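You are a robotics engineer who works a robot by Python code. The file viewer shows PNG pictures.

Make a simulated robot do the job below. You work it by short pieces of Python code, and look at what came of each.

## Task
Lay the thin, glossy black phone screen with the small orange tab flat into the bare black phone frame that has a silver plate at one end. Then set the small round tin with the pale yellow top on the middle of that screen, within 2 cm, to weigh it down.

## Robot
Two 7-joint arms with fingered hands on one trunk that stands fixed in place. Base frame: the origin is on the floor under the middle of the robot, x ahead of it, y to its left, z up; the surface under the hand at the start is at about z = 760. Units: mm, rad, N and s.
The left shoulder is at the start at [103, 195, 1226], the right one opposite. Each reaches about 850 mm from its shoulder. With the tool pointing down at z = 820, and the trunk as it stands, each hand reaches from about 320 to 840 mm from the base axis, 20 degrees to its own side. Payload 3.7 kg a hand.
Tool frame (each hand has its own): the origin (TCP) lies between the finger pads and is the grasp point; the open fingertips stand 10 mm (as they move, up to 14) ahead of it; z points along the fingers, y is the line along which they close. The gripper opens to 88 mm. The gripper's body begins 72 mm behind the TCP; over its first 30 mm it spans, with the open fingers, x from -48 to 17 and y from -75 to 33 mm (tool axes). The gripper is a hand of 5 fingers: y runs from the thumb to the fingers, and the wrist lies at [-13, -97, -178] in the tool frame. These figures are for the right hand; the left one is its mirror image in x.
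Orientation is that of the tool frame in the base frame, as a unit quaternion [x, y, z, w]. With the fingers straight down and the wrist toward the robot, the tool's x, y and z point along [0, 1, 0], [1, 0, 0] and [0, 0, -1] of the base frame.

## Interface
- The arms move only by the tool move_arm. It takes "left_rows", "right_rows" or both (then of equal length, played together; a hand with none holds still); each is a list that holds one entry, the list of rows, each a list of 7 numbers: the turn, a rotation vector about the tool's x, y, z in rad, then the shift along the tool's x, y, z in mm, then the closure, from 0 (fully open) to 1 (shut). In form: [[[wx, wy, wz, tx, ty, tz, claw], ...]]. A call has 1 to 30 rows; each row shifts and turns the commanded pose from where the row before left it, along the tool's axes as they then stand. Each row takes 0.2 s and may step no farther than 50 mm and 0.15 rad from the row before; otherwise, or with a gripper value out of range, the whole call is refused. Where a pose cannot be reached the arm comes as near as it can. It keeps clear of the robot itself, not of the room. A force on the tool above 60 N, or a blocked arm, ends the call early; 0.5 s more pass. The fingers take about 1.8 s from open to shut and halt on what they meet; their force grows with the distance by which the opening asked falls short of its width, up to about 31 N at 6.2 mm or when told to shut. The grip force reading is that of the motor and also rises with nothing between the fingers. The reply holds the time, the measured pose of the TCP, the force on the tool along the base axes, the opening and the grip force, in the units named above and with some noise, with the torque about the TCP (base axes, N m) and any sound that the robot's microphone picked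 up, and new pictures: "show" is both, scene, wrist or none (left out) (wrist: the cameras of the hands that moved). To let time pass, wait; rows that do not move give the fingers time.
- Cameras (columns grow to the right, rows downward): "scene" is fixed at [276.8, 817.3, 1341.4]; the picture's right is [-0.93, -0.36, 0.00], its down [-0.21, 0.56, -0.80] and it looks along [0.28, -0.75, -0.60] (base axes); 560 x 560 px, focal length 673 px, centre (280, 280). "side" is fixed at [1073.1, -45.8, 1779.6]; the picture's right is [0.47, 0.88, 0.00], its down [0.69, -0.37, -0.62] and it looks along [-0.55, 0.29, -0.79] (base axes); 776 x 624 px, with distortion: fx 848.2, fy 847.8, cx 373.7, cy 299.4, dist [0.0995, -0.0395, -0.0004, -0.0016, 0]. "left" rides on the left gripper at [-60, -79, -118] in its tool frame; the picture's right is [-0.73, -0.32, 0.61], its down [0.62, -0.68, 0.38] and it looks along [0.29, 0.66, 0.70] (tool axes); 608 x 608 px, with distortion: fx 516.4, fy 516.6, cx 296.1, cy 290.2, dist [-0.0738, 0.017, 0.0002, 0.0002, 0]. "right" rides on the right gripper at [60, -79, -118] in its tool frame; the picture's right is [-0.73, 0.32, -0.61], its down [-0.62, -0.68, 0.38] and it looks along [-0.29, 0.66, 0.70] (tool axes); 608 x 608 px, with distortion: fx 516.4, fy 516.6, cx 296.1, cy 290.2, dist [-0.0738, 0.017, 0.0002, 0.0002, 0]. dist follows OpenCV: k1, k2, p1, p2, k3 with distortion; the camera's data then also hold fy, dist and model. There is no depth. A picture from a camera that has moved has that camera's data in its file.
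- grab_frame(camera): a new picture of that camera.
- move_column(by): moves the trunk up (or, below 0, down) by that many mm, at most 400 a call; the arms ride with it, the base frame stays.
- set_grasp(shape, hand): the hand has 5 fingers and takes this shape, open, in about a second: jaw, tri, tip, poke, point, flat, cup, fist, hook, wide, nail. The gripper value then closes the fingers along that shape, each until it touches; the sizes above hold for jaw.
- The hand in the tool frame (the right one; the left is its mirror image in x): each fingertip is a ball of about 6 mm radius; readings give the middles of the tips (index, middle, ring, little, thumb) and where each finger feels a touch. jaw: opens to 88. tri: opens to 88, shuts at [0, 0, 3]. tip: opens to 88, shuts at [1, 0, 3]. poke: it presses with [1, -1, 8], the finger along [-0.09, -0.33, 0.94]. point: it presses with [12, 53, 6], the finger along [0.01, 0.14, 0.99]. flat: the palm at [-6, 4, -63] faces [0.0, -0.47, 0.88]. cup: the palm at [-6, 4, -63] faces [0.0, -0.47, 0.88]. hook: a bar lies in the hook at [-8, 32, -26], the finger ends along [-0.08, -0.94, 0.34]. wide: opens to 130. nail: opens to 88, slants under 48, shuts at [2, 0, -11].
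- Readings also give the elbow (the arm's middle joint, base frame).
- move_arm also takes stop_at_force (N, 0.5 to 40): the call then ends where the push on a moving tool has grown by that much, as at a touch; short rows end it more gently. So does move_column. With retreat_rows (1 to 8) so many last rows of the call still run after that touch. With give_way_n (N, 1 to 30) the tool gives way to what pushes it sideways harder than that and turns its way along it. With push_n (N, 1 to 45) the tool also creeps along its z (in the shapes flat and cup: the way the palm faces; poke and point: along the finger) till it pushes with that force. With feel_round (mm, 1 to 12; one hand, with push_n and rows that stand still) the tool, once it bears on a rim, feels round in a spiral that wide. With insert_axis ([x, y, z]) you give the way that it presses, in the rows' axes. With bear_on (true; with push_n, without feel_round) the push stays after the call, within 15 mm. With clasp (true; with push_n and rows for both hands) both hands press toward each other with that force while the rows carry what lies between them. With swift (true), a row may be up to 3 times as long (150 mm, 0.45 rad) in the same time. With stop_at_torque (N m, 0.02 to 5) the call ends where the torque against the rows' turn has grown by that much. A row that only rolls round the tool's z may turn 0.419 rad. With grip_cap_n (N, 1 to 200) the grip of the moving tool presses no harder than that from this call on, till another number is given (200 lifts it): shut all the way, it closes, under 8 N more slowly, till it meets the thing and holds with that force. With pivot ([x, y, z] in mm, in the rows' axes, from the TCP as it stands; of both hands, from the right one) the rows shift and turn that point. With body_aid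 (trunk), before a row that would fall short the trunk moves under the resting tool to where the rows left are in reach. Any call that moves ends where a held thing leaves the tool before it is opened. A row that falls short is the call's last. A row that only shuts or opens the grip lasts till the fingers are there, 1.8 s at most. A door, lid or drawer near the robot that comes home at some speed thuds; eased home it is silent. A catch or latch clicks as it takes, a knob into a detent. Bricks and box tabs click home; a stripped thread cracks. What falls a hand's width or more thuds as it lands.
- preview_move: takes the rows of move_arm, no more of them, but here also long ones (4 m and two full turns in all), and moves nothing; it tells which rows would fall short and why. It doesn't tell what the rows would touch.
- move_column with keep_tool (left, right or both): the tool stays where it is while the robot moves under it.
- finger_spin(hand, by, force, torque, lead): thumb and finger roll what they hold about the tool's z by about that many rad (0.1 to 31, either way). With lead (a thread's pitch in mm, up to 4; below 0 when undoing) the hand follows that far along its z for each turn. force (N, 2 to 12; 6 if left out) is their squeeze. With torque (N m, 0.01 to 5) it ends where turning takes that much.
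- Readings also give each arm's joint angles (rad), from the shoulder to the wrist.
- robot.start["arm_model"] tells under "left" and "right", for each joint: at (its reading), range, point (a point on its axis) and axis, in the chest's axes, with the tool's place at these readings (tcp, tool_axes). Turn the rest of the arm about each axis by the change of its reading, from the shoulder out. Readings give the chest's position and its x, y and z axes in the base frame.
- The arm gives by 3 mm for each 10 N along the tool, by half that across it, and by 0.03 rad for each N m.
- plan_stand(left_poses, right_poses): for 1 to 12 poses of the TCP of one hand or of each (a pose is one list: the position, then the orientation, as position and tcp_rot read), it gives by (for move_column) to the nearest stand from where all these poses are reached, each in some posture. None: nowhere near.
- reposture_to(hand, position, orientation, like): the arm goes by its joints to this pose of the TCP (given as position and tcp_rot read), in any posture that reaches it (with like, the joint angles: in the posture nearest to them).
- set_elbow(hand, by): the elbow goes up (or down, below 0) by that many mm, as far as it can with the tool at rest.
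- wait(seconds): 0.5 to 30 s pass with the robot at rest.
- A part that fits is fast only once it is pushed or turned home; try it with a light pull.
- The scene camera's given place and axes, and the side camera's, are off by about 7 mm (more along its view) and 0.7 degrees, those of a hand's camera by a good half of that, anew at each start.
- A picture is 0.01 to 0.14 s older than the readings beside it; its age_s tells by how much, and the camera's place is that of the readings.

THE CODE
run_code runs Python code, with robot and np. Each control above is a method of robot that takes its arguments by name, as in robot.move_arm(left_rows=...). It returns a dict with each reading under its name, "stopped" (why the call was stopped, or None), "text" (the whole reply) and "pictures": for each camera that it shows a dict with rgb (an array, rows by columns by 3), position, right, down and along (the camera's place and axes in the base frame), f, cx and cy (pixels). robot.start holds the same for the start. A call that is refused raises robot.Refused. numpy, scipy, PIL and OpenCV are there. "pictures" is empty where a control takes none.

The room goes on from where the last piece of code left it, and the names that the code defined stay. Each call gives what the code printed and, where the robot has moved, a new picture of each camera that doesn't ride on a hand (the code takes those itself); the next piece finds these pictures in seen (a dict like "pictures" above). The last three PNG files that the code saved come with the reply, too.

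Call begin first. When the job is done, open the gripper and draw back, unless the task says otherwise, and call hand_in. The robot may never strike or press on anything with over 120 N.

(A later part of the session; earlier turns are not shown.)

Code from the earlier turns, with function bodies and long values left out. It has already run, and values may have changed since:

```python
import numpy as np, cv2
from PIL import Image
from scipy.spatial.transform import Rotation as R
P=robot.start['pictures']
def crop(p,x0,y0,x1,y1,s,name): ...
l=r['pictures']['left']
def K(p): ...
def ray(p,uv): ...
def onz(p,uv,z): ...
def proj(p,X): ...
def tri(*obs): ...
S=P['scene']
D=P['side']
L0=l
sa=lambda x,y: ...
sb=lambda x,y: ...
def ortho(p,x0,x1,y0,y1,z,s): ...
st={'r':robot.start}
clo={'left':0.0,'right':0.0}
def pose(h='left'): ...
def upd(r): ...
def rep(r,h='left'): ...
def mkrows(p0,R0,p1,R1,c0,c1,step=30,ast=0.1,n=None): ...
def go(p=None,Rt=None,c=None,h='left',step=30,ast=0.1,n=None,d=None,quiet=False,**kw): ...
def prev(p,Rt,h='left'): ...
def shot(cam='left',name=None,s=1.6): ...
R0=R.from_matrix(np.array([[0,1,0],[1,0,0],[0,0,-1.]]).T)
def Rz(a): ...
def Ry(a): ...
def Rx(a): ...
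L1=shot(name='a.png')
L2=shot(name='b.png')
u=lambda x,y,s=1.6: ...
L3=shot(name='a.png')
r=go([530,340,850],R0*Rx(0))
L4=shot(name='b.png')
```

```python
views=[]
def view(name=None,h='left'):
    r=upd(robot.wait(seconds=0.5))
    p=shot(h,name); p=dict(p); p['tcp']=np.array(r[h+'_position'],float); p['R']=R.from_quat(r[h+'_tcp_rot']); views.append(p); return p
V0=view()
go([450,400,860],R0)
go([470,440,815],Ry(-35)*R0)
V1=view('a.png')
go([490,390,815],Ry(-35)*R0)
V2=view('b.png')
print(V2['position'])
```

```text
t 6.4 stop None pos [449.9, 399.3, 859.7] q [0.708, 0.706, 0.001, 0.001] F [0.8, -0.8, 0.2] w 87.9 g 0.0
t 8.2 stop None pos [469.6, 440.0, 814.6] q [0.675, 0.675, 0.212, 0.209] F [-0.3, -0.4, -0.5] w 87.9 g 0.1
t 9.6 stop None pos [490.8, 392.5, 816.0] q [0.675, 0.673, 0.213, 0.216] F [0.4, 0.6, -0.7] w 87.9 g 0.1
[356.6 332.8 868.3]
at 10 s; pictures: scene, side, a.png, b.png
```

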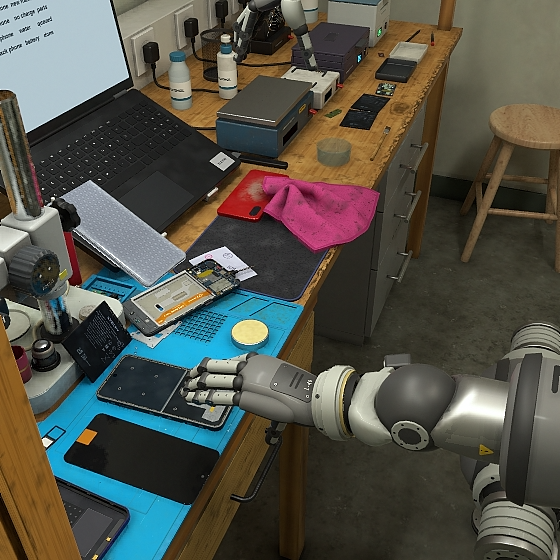

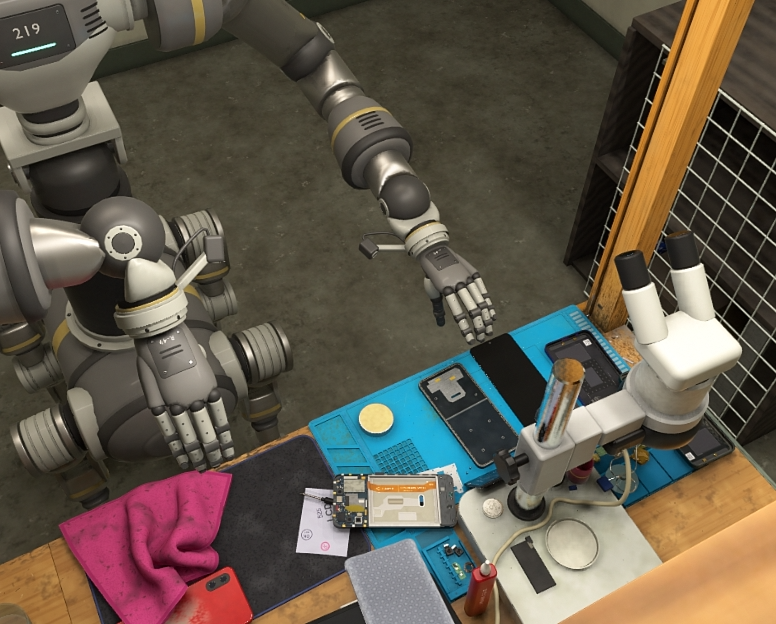

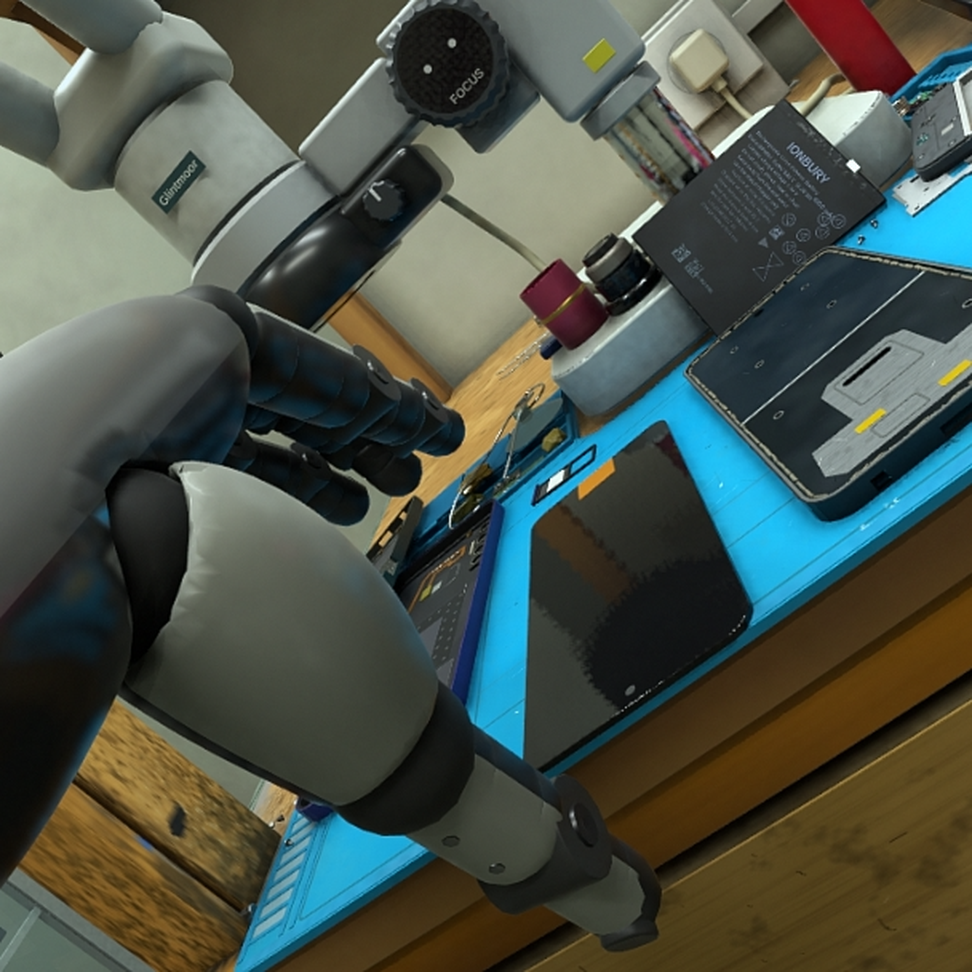

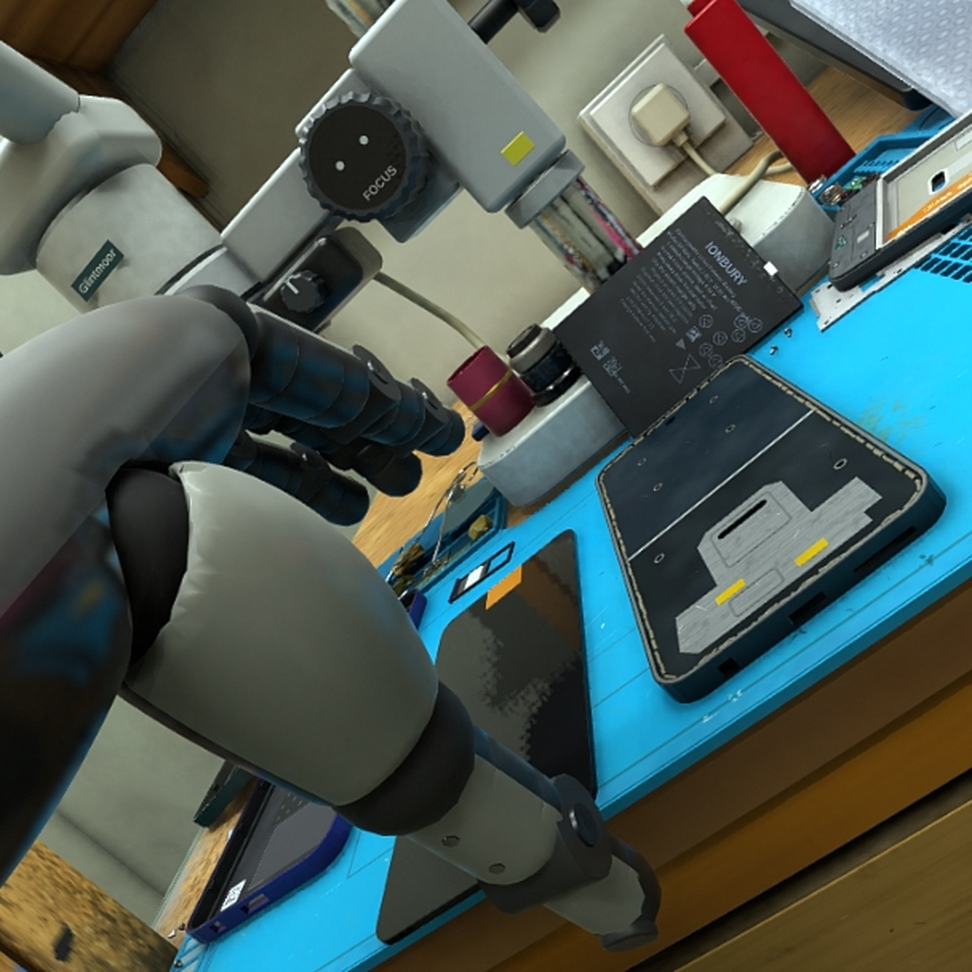

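```python
def zoom(p,x0,y0,x1,y1,s,name,gam=1.0):
    a=p['rgb'][y0:y1,x0:x1].astype(float)/255
    a=(a**gam*255).astype(np.uint8)
    Image.fromarray(a).resize((int((x1-x0)*s),int((y1-y0)*s)),Image.BICUBIC).save(name)
zoom(V2,360,205,608,450,4.5,'a.png',0.6)
zoom(V1,310,330,490,600,4.5,'b.png',0.6)
go([480,400,870],R0)
go([520,420,850],Rz(-30)*R0); V3=view()
go([540,400,850],Rz(-60)*R0); V4=view()
go([560,400,850],Rz(-90)*R0); V5=view('c.png')
print(st['r']['text'])
```

```text
t 11.9 stop None pos [479.7, 399.3, 869.7] q [0.707, 0.707, -0.001, 0.0] F [0.8, 0.0, 0.3] w 87.9 g 0.2
t 13.5 stop None pos [519.8, 418.7, 850.5] q [0.866, 0.5, 0.002, -0.001] F [0.2, 0.4, 0.2] w 87.9 g 0.0
t 15.6 stop None pos [539.8, 399.8, 850.0] q [0.966, 0.259, -0.002, 0.002] F [1.3, -0.1, 0.0] w 87.9 g 0.0
t 17.6 stop None pos [561.3, 401.0, 850.4] q [1.0, -0.001, 0.0, 0.0] F [-0.3, -0.3, 0.1] w 87.9 g 0.1
time: 18.1
left_position: [561.1, 401.1, 850.4]
left_tcp_rot: [1.0, -0.001, 0.0, 0.0]
left_ft_force: [-0.1, 0.1, 0.0]
left_mean force: [0.17, -0.38, -0.2]
left_wrist_torque: [0.02, 0.02, -0.03]
left_width: 87.9
left_grasp_force: 0.0
left_shape: jaw
left_fingertips: [[-4.9, 48.8, 2.4], [8.2, 49.8, 2.3], [23.3, 50.0, -0.1], [36.5, 48.4, -15.8], [-0.5, -50.1, 1.2]]
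left_joint angles: [0.852, 0.798, -0.421, 0.977, 1.508, -1.653, -1.719]
left_elbow: [274.0, 424.5, 1056.6]
right_position: [597.0, 10.9, 1034.8]
right_tcp_rot: [0.707, 0.707, 0.0, 0.0]
right_ft_force: [0.0, -0.2, -0.5]
right_mean force: [-0.08, -0.12, -0.12]
right_wrist_torque: [0.01, -0.02, -0.03]
right_width: 87.6
right_grasp_force: 0.1
right_shape: jaw
right_fingertips: [[4.7, 49.2, 2.3], [-8.9, 50.1, 3.5], [-22.9, 50.6, 0.3], [-35.9, 48.4, -16.4], [-0.1, -50.9, 1.2]]
right_joint angles: [1.763, 0.41, -1.621, 1.817, -2.213, 1.433, -1.676]
right_elbow: [418.4, -298.6, 1225.6]
trunk travel left (down, up): [-245.0, 171.0]
chest position: [84.0, -0.5, 1229.6]
chest axes: [[0.9839, 0.0, -0.1787], [0.0, 1.0, 0.0], [0.1787, 0.0, 0.9839]]
at 18 s; pictures: scene, side, a.png, b.png, c.png
```

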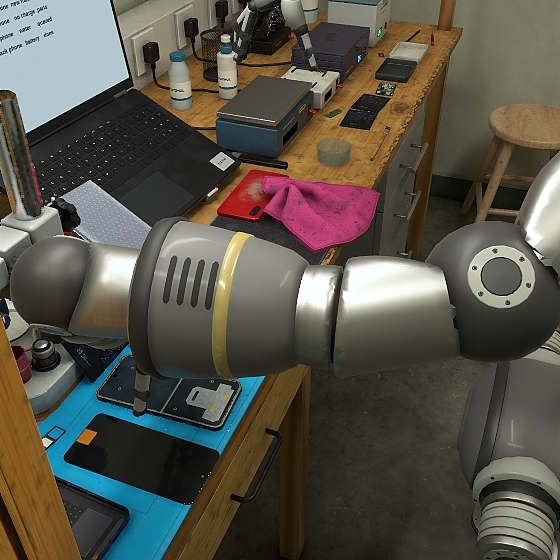

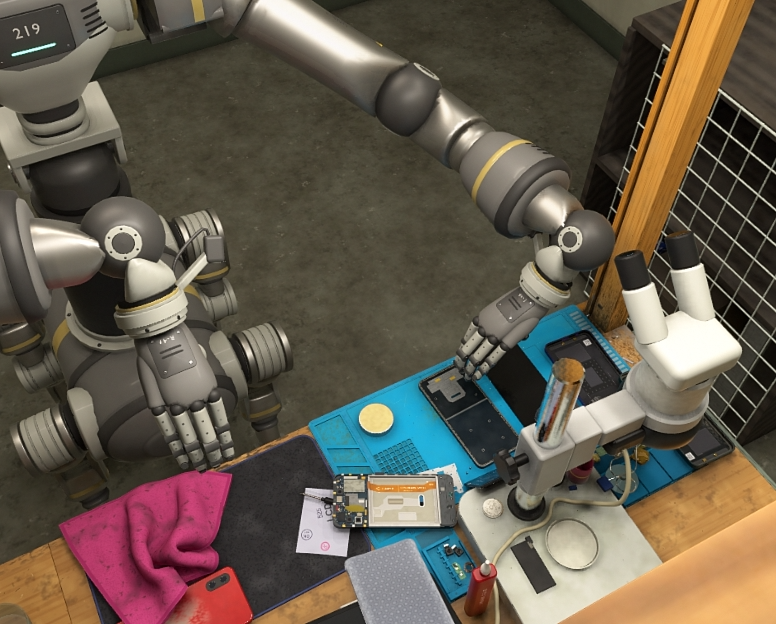

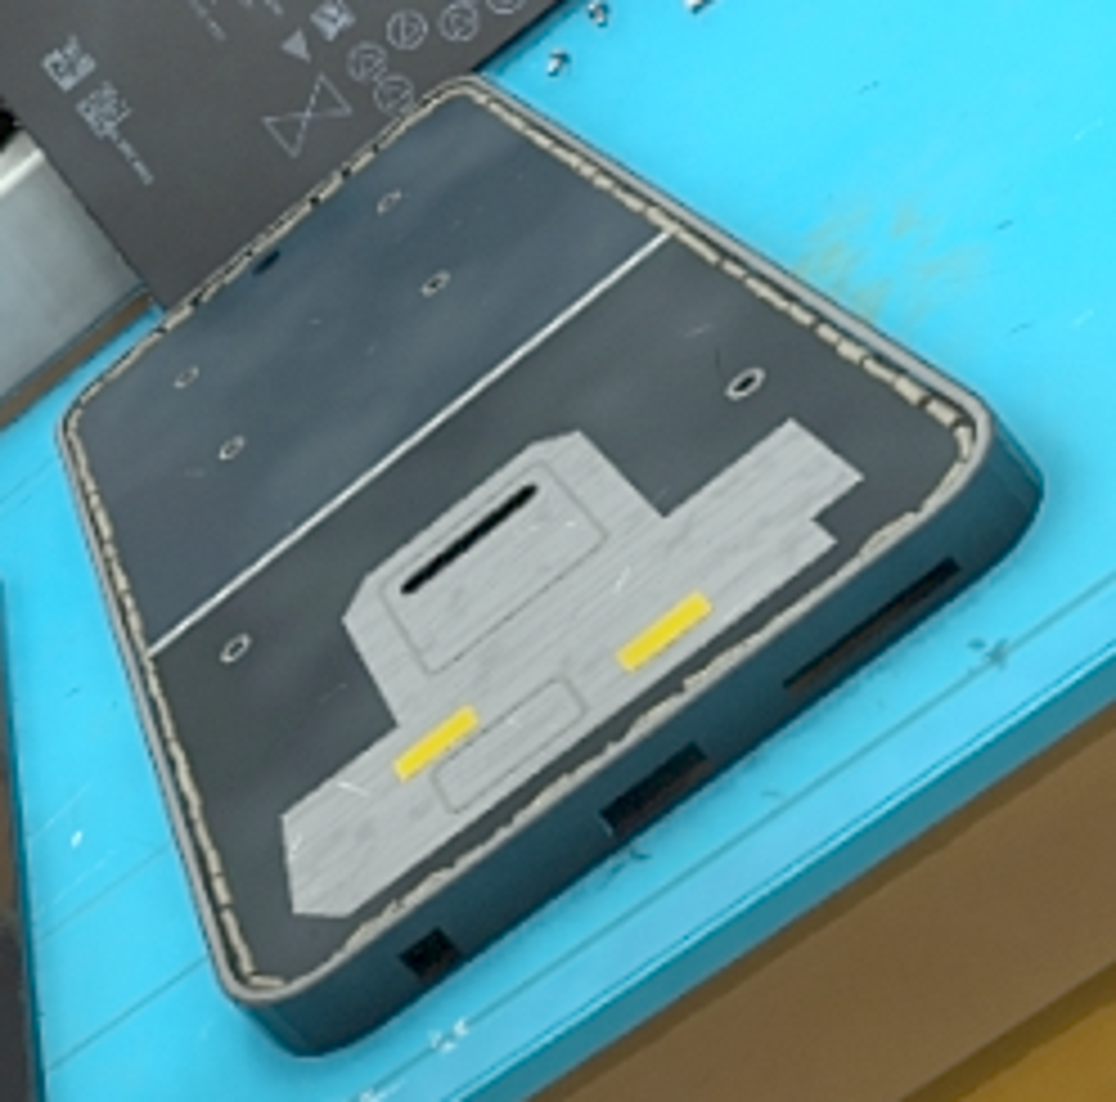

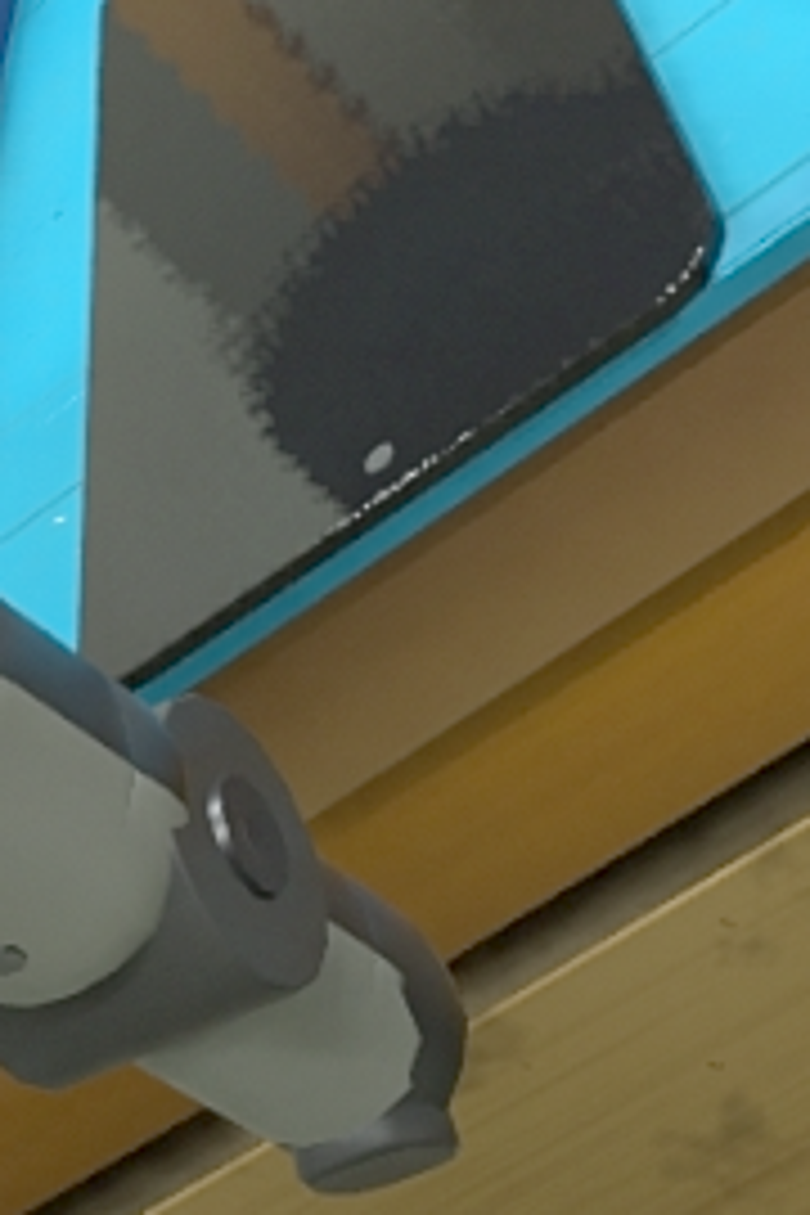

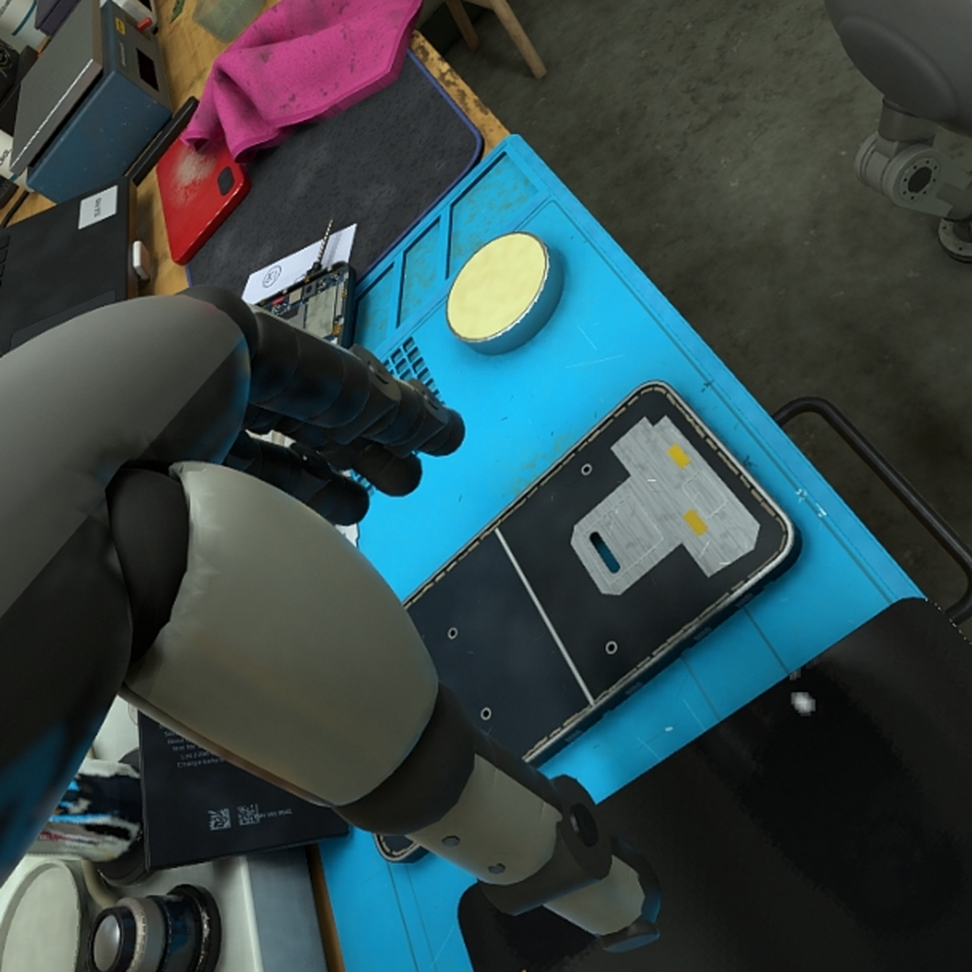

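```python
from scipy.optimize import least_squares
def warp(p,xs,ys,z):
    Y,X=np.meshgrid(ys,xs)
    uv=proj(p,np.stack([X.ravel(),Y.ravel(),np.full(X.size,z)],1)).reshape(X.shape+(2,)).astype(np.float32)
    return cv2.remap(p['rgb'],uv[...,0],uv[...,1],cv2.INTER_CUBIC)
man={'L1':(L1,dict(A=(660,300),B=(618,344),C=(689,336),D=(646,373),E=(784,392),F=(676,435))),
'L2':(L2,dict(A=(611,245),B=(556,303),C=(644,288),D=(589,338),E=(766,356),F=(625,416))),
'L3':(L3,dict(A=(459,205),B=(396,275),C=(487,254),D=(425,316),E=(612,333))),
'L4':(L4,dict(A=(519,401),B=(453,469),C=(554,468),D=(487,526),E=(696,597),F=(520,647))),
'V2':(V2,dict(A=(714,399),B=(643,463),C=(731,429),D=(658,487),E=(840,464),F=(659,558))),
'V5':(V5,dict(C=(452,633),D=(486,713),E=(587,469),F=(611,647)))}
pts={k:tri(*[(p,u(*d[k])) for p,d in man.values() if k in d])[0] for k in 'ABCDEF'}
print(pts)
def findring(p,X,rad=6):
    s=8;g=np.arange(-rad-3,rad+3.01,1/s)
    im=warp(p,X[0]+g,X[1]+g,X[2]).astype(np.float32).mean(2)
    t=np.arange(-3,3.01,1/s);rr=np.hypot(*np.meshgrid(t,t));T=np.exp(-((rr-1.7)/0.55)**2).astype(np.float32)
    m=cv2.matchTemplate(im,T,cv2.TM_CCOEFF_NORMED);i,j=np.unravel_index(m.argmax(),m.shape)
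    Xn=X+np.array([i/s-rad,j/s-rad,0]);return proj(p,Xn)[0],m.max(),Xn
allv=dict(L1=L1,L2=L2,L3=L3,L4=L4,V1=V1,V2=V2,V3=V3,V4=V4,V5=V5)
obs=[]
for n,p in allv.items():
    o=[]
    for k,X in pts.items():
        uv,sc,Xn=findring(p,X)
        o.append(f'{k}:{sc:.2f} {(Xn-X)[:2]}')
        if sc>0.6: obs.append((n,k,uv))
    print(n,*o)
Image.fromarray(np.hstack([V3['rgb'],V4['rgb']])).save('a.png')
```

```text
{'A': array([650.3, 339.4, 770. ]), 'B': array([646.3, 373.3, 769.6]), 'C': array([615.9, 340.6, 770. ]), 'D': array([614.9, 370.6, 770. ]), 'E': array([550.2, 323.9, 770.3]), 'F': array([570.3, 377.1, 770. ])}
L1 A:0.80 [ 1.  -0.9] B:0.78 [ 1.4 -0.8] C:0.84 [ 2.  -0.9] D:0.81 [ 1.9 -0.6] E:0.79 [ 1.9 -0.9] F:0.87 [ 2.  -0.8]
L2 A:0.83 [-0.8 -0.4] B:0.78 [-0.6 -0.2] C:0.77 [ 0.2 -0.6] D:0.78 [ 0.2 -0.5] E:0.80 [ 0.1 -0.6] F:0.78 [ 0.2 -0.6]
L3 A:0.74 [0.8 0.6] B:0.82 [0.9 0.8] C:0.87 [1.5 0.4] D:0.79 [1.5 0.6] E:0.77 [1. 0.] F:0.46 [0.9 0.6]
L4 A:0.76 [-1.  0.] B:0.84 [-1.1  0.1] C:0.77 [-0.1 -0.2] D:0.82 [0. 0.] E:0.76 [-0.2 -0.5] F:0.79 [-0.2 -0.1]
V1 A:0.60 [ 4.2 -0.6] B:0.64 [4.8 0. ] C:0.75 [ 4.4 -0.5] D:0.79 [4.1 0.1] E:0.41 [ 2.6 -0.5] F:0.77 [3.2 0.2]
V2 A:0.68 [-0.6  0.2] B:0.71 [0.2 0.4] C:0.73 [0.5 0.2] D:0.71 [0.1 0.2] E:0.76 [-0.1  0.5] F:0.72 [0.1 0.4]
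V3 A:0.81 [-0.2  0.2] B:0.37 [0.8 6. ] C:0.81 [0.8 0.2] D:0.82 [0.8 0.4] E:0.79 [0.9 0.1] F:0.72 [0.8 0.4]
V4 A:0.83 [-1.1 -0.5] B:0.30 [-5.4 -6. ] C:0.82 [ 0.1 -0.6] D:0.76 [ 0.4 -0.4] E:0.81 [ 0.5 -0.8] F:0.76 [ 0.4 -0.5]
V5 A:0.30 [6.  3.9] B:0.33 [ 6. -5.] C:0.80 [-3.   2.4] D:0.78 [-2.9  2.4] E:0.79 [-2.2  2.4] F:0.68 [-2.4  2.1]
at 18 s; pictures: a.png
```

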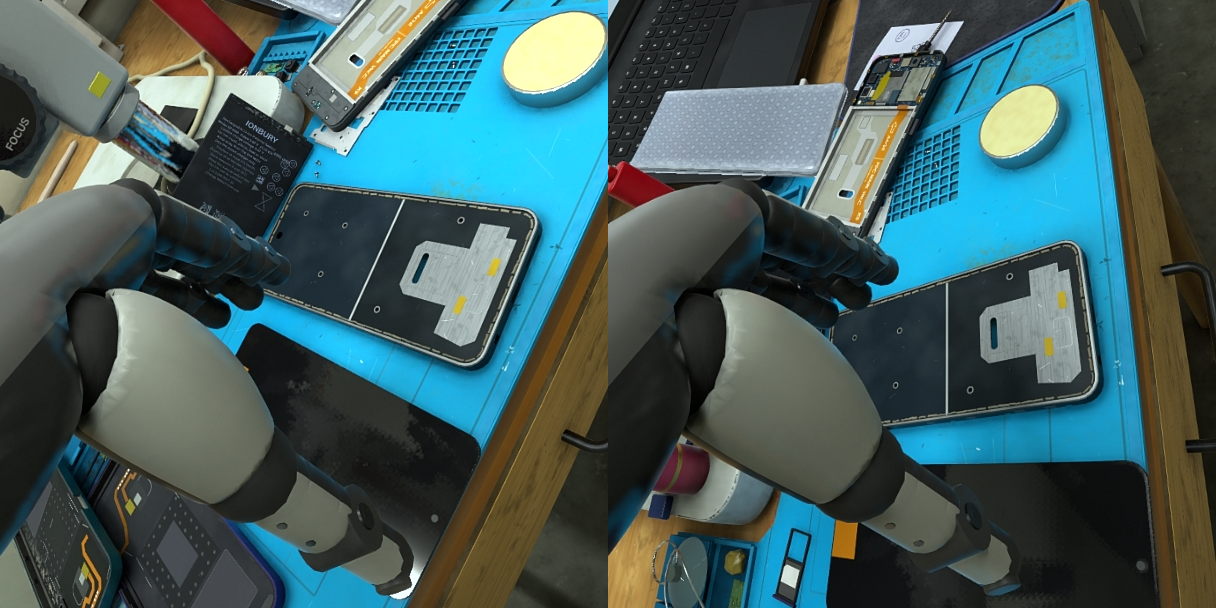

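```python
def adj(p,x):
    # x: shift (cam axes), turn (cam axes)
    M=np.stack([p['right'],p['down'],p['along']],1)
    U,_,Vt=np.linalg.svd(M);M=U@Vt
    q=dict(p);q['position']=np.array(p['position'])+M@x[:3];M=M@R.from_rotvec(x[3:6]).as_matrix()
    q['right'],q['down'],q['along']=M.T;return q
# SIFT tracks on the mat / frame via rectified views
names=list(allv)
handmask=np.zeros((608,608),np.uint8)
cv2.fillPoly(handmask,[np.array([(0,210),(130,170),(240,215),(300,265),(275,320),(240,345),(290,430),(380,480),(425,560),(410,608),(280,570),(70,445),(0,560)])],255)
sift=cv2.SIFT_create(4000,contrastThreshold=0.02)
feat={}
xs=np.arange(480,730,0.4);ys=np.arange(170,520,0.4)
for n,p in allv.items():
    im=warp(p,xs,ys,763);q=dict(p);q['rgb']=255-handmask;m=cv2.erode(warp(q,xs,ys,763),np.ones((15,15)))
    kp,de=sift.detectAndCompute(cv2.cvtColor(im,cv2.COLOR_RGB2GRAY),(m>250).astype(np.uint8))
    W=np.array([[xs[0]+k.pt[1]*.4,ys[0]+k.pt[0]*.4,763] for k in kp]);feat[n]=(W,proj(p,W),de)
tracks={}
for a in ['L4','V3','V4']:
  for n in names:
    if n==a: continue
    ms=cv2.BFMatcher().knnMatch(feat[a][2],feat[n][2],k=2)
    for m,m2 in ms:
        if m.distance<0.65*m2.distance and np.linalg.norm(feat[a][0][m.queryIdx]-feat[n][0][m.trainIdx])<15:
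            tracks.setdefault((a,m.queryIdx),{a:feat[a][1][m.queryIdx]})[n]=feat[n][1][m.trainIdx]
tracks={k:v for k,v in tracks.items() if len(v)>=4}
print(len(tracks))
keys=list(tracks)[:]
if len(keys)>120: keys=[keys[i] for i in np.random.default_rng(0).choice(len(keys),120,replace=False)]
T=[{n:uv for n,k2,uv in obs if k2==k} for k in 'ABCDEF']+[tracks[k] for k in keys]
X0=np.array([tri(*[(allv[n],uv) for n,uv in t.items()])[0] for t in T])
idx={n:[i for i,t in enumerate(T) if n in t] for n in names};UV={n:np.array([T[i][n] for i in idx[n]]) for n in names}
def res(x):
    c=x[:6]*[1,1,1,.001,.001,.001];pv=x[6:6+6*len(names)].reshape(-1,6);X=x[6+6*len(names):].reshape(-1,3)
    o=[x[:6]/[3,3,3,6,6,6],(pv/[.6,.6,.6,3,3,3]).ravel()]
    for i,n in enumerate(names):
        o.append(((proj(adj(allv[n],c+pv[i]*[1,1,1,.001,.001,.001]),X[idx[n]])-UV[n])/0.5).ravel())
    return np.concatenate(o)
sol=least_squares(res,np.concatenate([np.zeros(6+6*len(names)),X0.ravel()]),loss='soft_l1',max_nfev=25)
x=sol.x;cal=x[:6]*[1,1,1,.001,.001,.001];pv=x[6:6+6*len(names)].reshape(-1,6);XX=x[6+6*len(names):].reshape(-1,3)
print('cal',x[:6]);print(pv);print(XX[:6]);print(np.median(np.abs(sol.fun))*.5)
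print(np.sort(XX[6:,2]))
CV={n:adj(allv[n],cal+pv[i]*[1,1,1,.001,.001,.001]) for i,n in enumerate(names)}
```

```text
268
cal [-0.6 -0.1  0.6 -1.5 -0.8  7.4]
[[ 0.   0.2 -0.4 -1.1  0.1  0.3]
 [-0.4 -0.2  0.2  0.  -1.1 -0.5]
 [-0.4  0.4  0.4  0.6  1.1  0.5]
 [ 0.1  0.1  1.3  0.  -1.2  1.2]
 [ 0.4 -0.1 -0.   0.4  0.5 -0.3]
 [ 0.1 -0.8 -0.3  0.4 -0.7 -0.8]
 [ 0.2 -0.2 -0.3 -0.2  1.8  0.5]
 [ 0.5  0.7 -0.7 -0.3  1.3  0.3]
 [-1.  -0.1  0.3 -0.3 -2.4  0.1]]
[[648.4 340.4 771. ]
 [644.5 374.1 771.1]
 [615.4 341.6 770.9]
 [614.8 371.6 771. ]
 [550.4 325.1 770.8]
 [570.5 378.2 770.9]]
0.08586908122995851
[765.1 765.1 765.2 765.2 765.2 765.2 765.2 765.3 765.3 765.3 765.3 765.3 765.3 765.3 765.3 765.3 765.3 765.3 765.4 765.4 765.6 765.6 765.6 765.6 765.8 766.
 766.3 766.3 766.8 766.8 766.8 766.9 766.9 766.9 766.9 766.9 767.1 767.4 768.1 768.1 769.3 769.3 770.1 770.3 770.5 770.6 770.6 770.6 770.6 770.7 770.7 770.7
 770.7 770.7 770.7 770.7 770.7 770.7 770.7 770.7 770.8 770.8 770.8 770.8 770.8 770.8 770.8 770.8 770.8 770.8 770.8 770.8 770.8 770.8 770.9 770.9 770.9 770.9
 771.  771.3 771.4 771.5 771.7 771.7 771.8 771.8 772.3 772.3 772.3 772.3 772.4 772.6 772.8 772.8 773.  773.  773.1 773.1 773.1 773.3 773.3 773.3 773.5 773.6
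 773.9 773.9 773.9 773.9 773.9 774.  774.1 774.3 774.6 774.8 780.  782.  783.2 784.  784.1 784.7]
at 18 s; pictures: none, as the robot has not moved
```

```python
def ortho2(p,x0,x1,y0,y1,z,s,gam=0.7,tick=10):
    xs=x1-(np.arange(int((x1-x0)*s))+.5)/s;ys=y1-(np.arange(int((y1-y0)*s))+.5)/s
    im=warp(p,xs,ys,z);im=((im/255.)**gam*255).astype(np.uint8).copy()
    for x in range(int(np.ceil(x0/tick)*tick),int(x1),tick):
        r_=int((x1-x)*s); cv2.line(im,(0,r_),(8,r_),(255,0,0),1); cv2.putText(im,str(x),(10,r_+4),0,0.35,(255,255,0),1)
    for y in range(int(np.ceil(y0/tick)*tick),int(y1),tick):
        c=int((y1-y)*s); cv2.line(im,(c,0),(c,8),(255,0,0),1); cv2.putText(im,str(y),(c-10,20),0,0.35,(255,255,0),1)
    return im
Image.fromarray(np.hstack([ortho2(CV[n],505,685,305,400,771.8,6) for n in ('L2','V3')])).save('a.png')
Image.fromarray(np.hstack([ortho2(CV[n],505,685,305,400,771.8,6) for n in ('L4','V5')])).save('b.png')
Image.fromarray(np.hstack([ortho2(CV[n],490,670,395,490,767,6) for n in ('L1','V3')])).save('c.png')
```

```text
at 18 s; pictures: a.png, b.png, c.png
```

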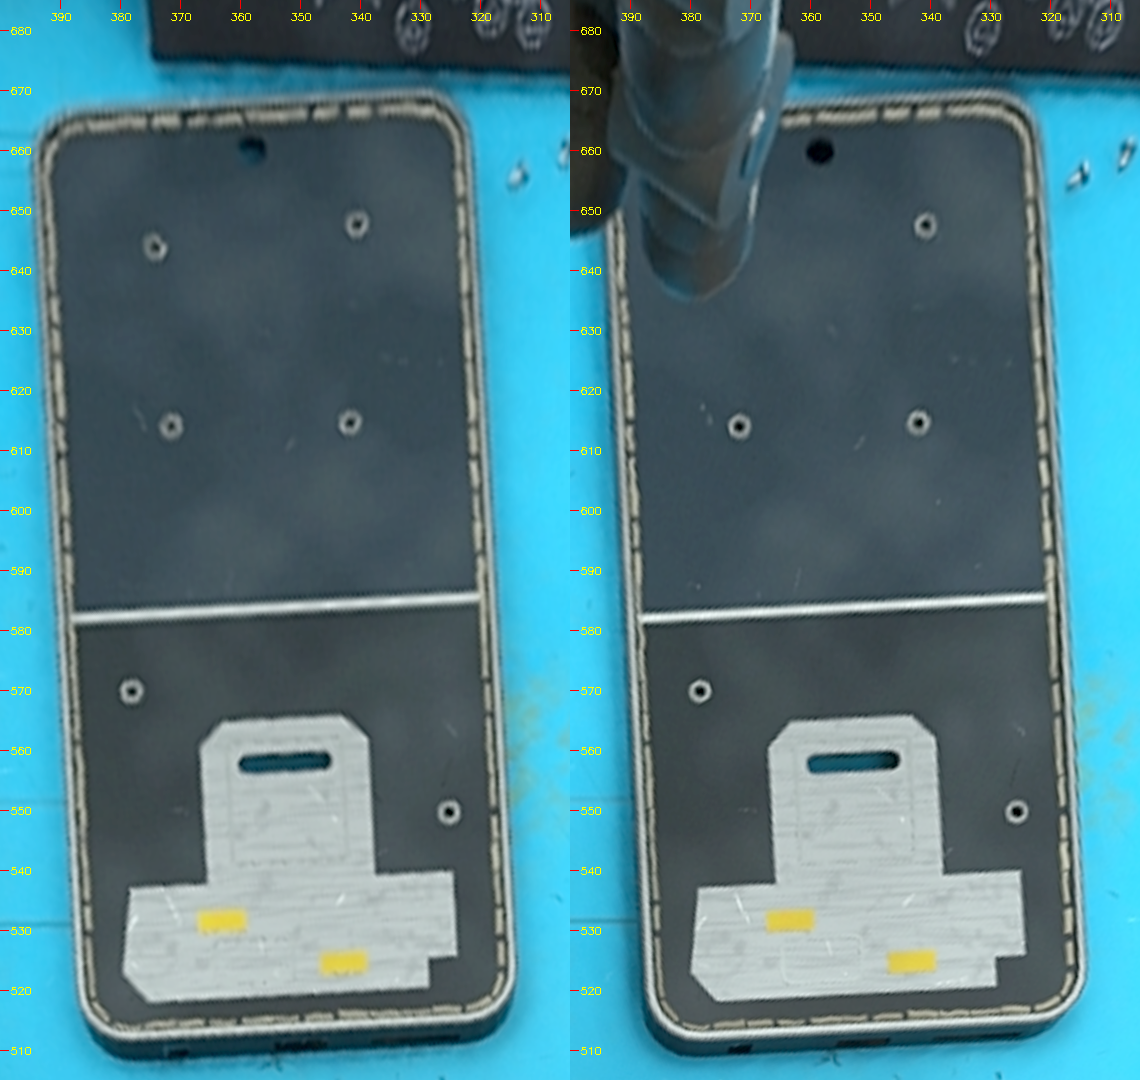

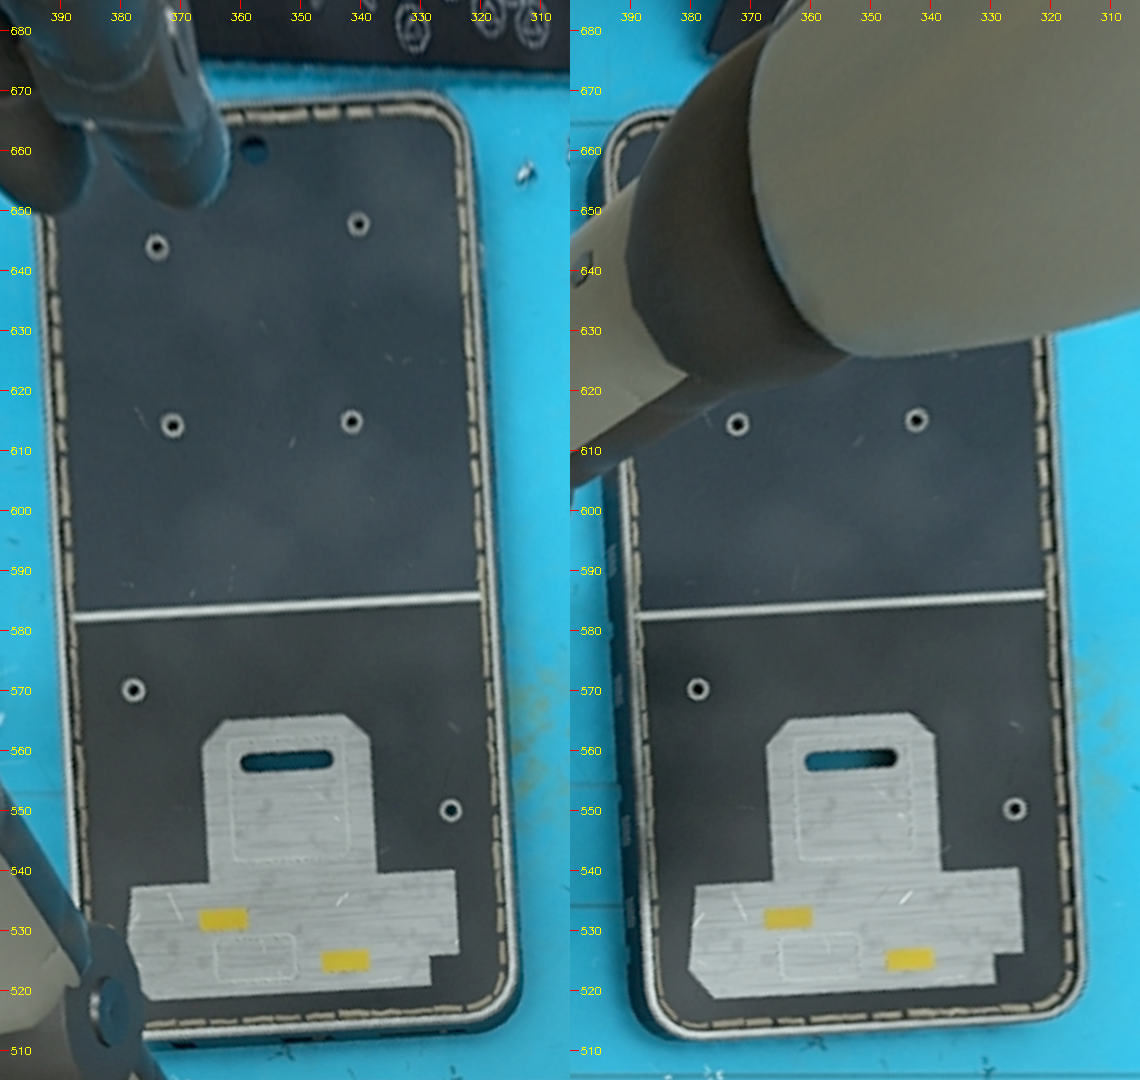

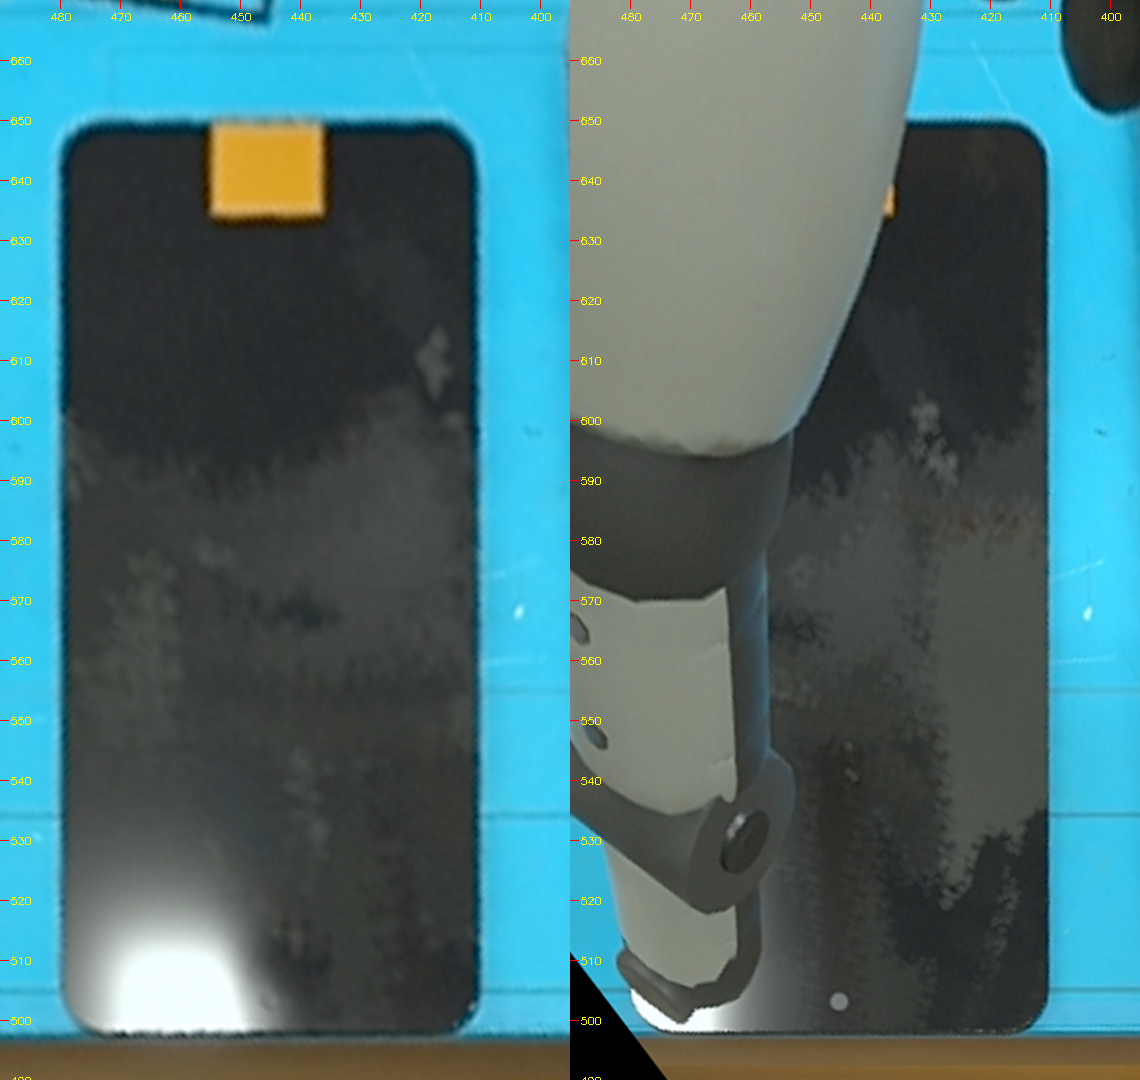

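```python
ims=[]
for sh in ['tri','nail','jaw']:
    r=upd(robot.set_grasp(shape=sh,hand='left')); clo['left']=0
    print(sh,r['left_width'],r['left_fingertips'])
    for c in (0.1,0.21,0.3):
        r=upd(robot.move_arm(left_rows=[[[0,0,0,0,0,0,c],[0,0,0,0,0,0,c]]])); clo['left']=c
        print('  ',c,r['left_width'],r['left_fingertips'])
        if c==0.21: ims.append(shot()['rgb'])
Image.fromarray(np.hstack(ims)).save('a.png')
for p,a in (([574,445,775],-90),([590,354,778],-87),([590,354,778],93),([574,445,775],90),([480,445,765],90),([628,356,778],93)):
    print(p,a); prev(p,Rz(a)*R0)
```

```text
tri 86.3 [[-6.5, 48.5, 2.2], [6.2, 49.7, 2.8], [21.0, -5.6, -43.5], [30.8, -7.9, -45.9], [-0.5, -50.1, 1.2]]
   0.1 78.4 [[-7.1, 44.5, 3.1], [7.3, 44.9, 2.9], [21.7, -6.2, -45.9], [30.0, -6.9, -51.4], [-0.2, -46.0, 2.3]]
   0.21 70.8 [[-7.0, 39.3, 3.9], [7.1, 40.6, 3.1], [21.1, -6.3, -46.6], [31.3, -6.6, -51.7], [1.3, -40.2, 3.2]]
   0.3 61.1 [[-6.4, 37.2, 3.6], [6.3, 35.8, 3.0], [21.2, -6.1, -45.8], [29.5, -6.4, -51.7], [0.1, -38.2, 2.5]]
nail 81.8 [[-1.0, 49.3, 2.1], [6.9, -3.3, -37.8], [21.2, -6.1, -45.8], [29.5, -6.4, -51.7], [-0.3, -50.0, 1.4]]
   0.1 77.3 [[-0.3, 46.5, 3.0], [7.4, -2.8, -39.4], [21.2, -6.1, -45.8], [30.9, -6.5, -52.2], [0.0, -46.9, 2.2]]
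   0.21 69.5 [[0.4, 38.6, 2.1], [7.4, -2.8, -39.4], [20.1, -5.7, -47.5], [30.8, -6.3, -51.3], [-0.5, -38.8, 2.4]]
   0.3 57.0 [[0.6, 26.4, -5.7], [7.2, -2.8, -40.0], [20.1, -5.7, -47.5], [31.1, -7.0, -51.8], [-1.1, -28.1, -5.1]]
jaw 80.9 [[-4.3, 49.1, 2.9], [9.5, 45.9, 4.1], [23.6, 42.8, 0.4], [35.3, 40.4, -12.8], [-1.3, -49.1, 2.0]]
   0.1 81.0 [[-4.5, 45.5, 3.7], [9.7, 46.3, 2.7], [22.7, 46.8, 0.7], [35.0, 43.9, -14.3], [-0.1, -44.7, 2.6]]
   0.21 72.7 [[-5.3, 41.7, 5.8], [9.2, 40.4, 3.5], [23.3, 41.5, 0.4], [35.6, 41.1, -13.0], [-0.7, -39.7, 2.6]]
   0.3 63.3 [[-5.5, 35.3, 3.5], [8.8, 37.4, 3.4], [23.3, 37.8, 1.3], [35.6, 36.8, -11.3], [0.6, -37.8, 3.5]]
[574, 445, 775] -90
left hand would fall short: row 2 (row 2: the arm is stretched; short by 14.0 mm and 0.0 rad; the last pose is in reach with the trunk moved by -100.0 mm; with body_aid the robot looks for a place from which the rows are in reach)
left fingertips at the last pose, as now bent (base frame): [[569.0, 409.0, 772.0], [583.0, 408.0, 772.0], [597.0, 407.0, 774.0], [610.0, 407.0, 786.0], [574.0, 483.0, 772.0]]
[590, 354, 778] -87
every row is in reach
left fingertips at the last pose, as now bent (base frame): [[587.0, 318.0, 774.0], [601.0, 318.0, 774.0], [615.0, 317.0, 776.0], [628.0, 318.0, 788.0], [588.0, 392.0, 775.0]]
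[590, 354, 778] 93
left hand would fall short: row 10, 11, 12, 13, 14, 15, 16, 17, 18, 19, 20, 21 (row 10: joint 7 at its end (1 is at the shoulder); short by 5.0 mm and 0.14 rad; another posture of the arm reaches the last pose; with body_aid the robot looks for a place from which the rows are in reach)
left fingertips at the last pose, as now bent (base frame): [[594.0, 390.0, 776.0], [580.0, 391.0, 776.0], [565.0, 391.0, 777.0], [552.0, 390.0, 789.0], [593.0, 316.0, 775.0]]
[574, 445, 775] 90
left hand would fall short: row 6, 7, 9, 11, 12, 13, 14, 15, 16, 17, 18, 19, 20, 21 (row 6: the arm is stretched; short by 3.0 mm and 0.052 rad; another posture of the arm reaches the last pose; with body_aid the robot looks for a place from which the rows are in reach)
left fingertips at the last pose, as now bent (base frame): [[579.0, 481.0, 772.0], [565.0, 482.0, 772.0], [551.0, 483.0, 774.0], [538.0, 483.0, 786.0], [574.0, 407.0, 771.0]]
[480, 445, 765] 90
left hand would fall short: row 11, 12, 13, 14, 15, 16, 17, 18, 19, 20, 21 (row 11: joint 7 at its end (1 is at the shoulder); short by 6.0 mm and 0.14 rad; another posture of the arm reaches the last pose; with body_aid the robot looks for a place from which the rows are in reach)
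left fingertips at the last pose, as now bent (base frame): [[485.0, 481.0, 761.0], [471.0, 482.0, 761.0], [457.0, 483.0, 763.0], [444.0, 483.0, 775.0], [480.0, 407.0, 761.0]]
[628, 356, 778] 93
left hand would fall short: row 6, 7, 8, 9, 10, 11, 12, 13, 14, 15, 16, 17, 18, 19, 20, 21 (row 6: the arm is stretched; short by 5.0 mm and 0.105 rad; another posture of the arm reaches the last pose; with body_aid the robot looks for a place from which the rows are in reach)
left fingertips at the last pose, as now bent (base frame): [[631.0, 392.0, 776.0], [617.0, 393.0, 776.0], [603.0, 393.0, 778.0], [590.0, 392.0, 790.0], [630.0, 318.0, 775.0]]
at 32 s; pictures: scene, side, a.png
```

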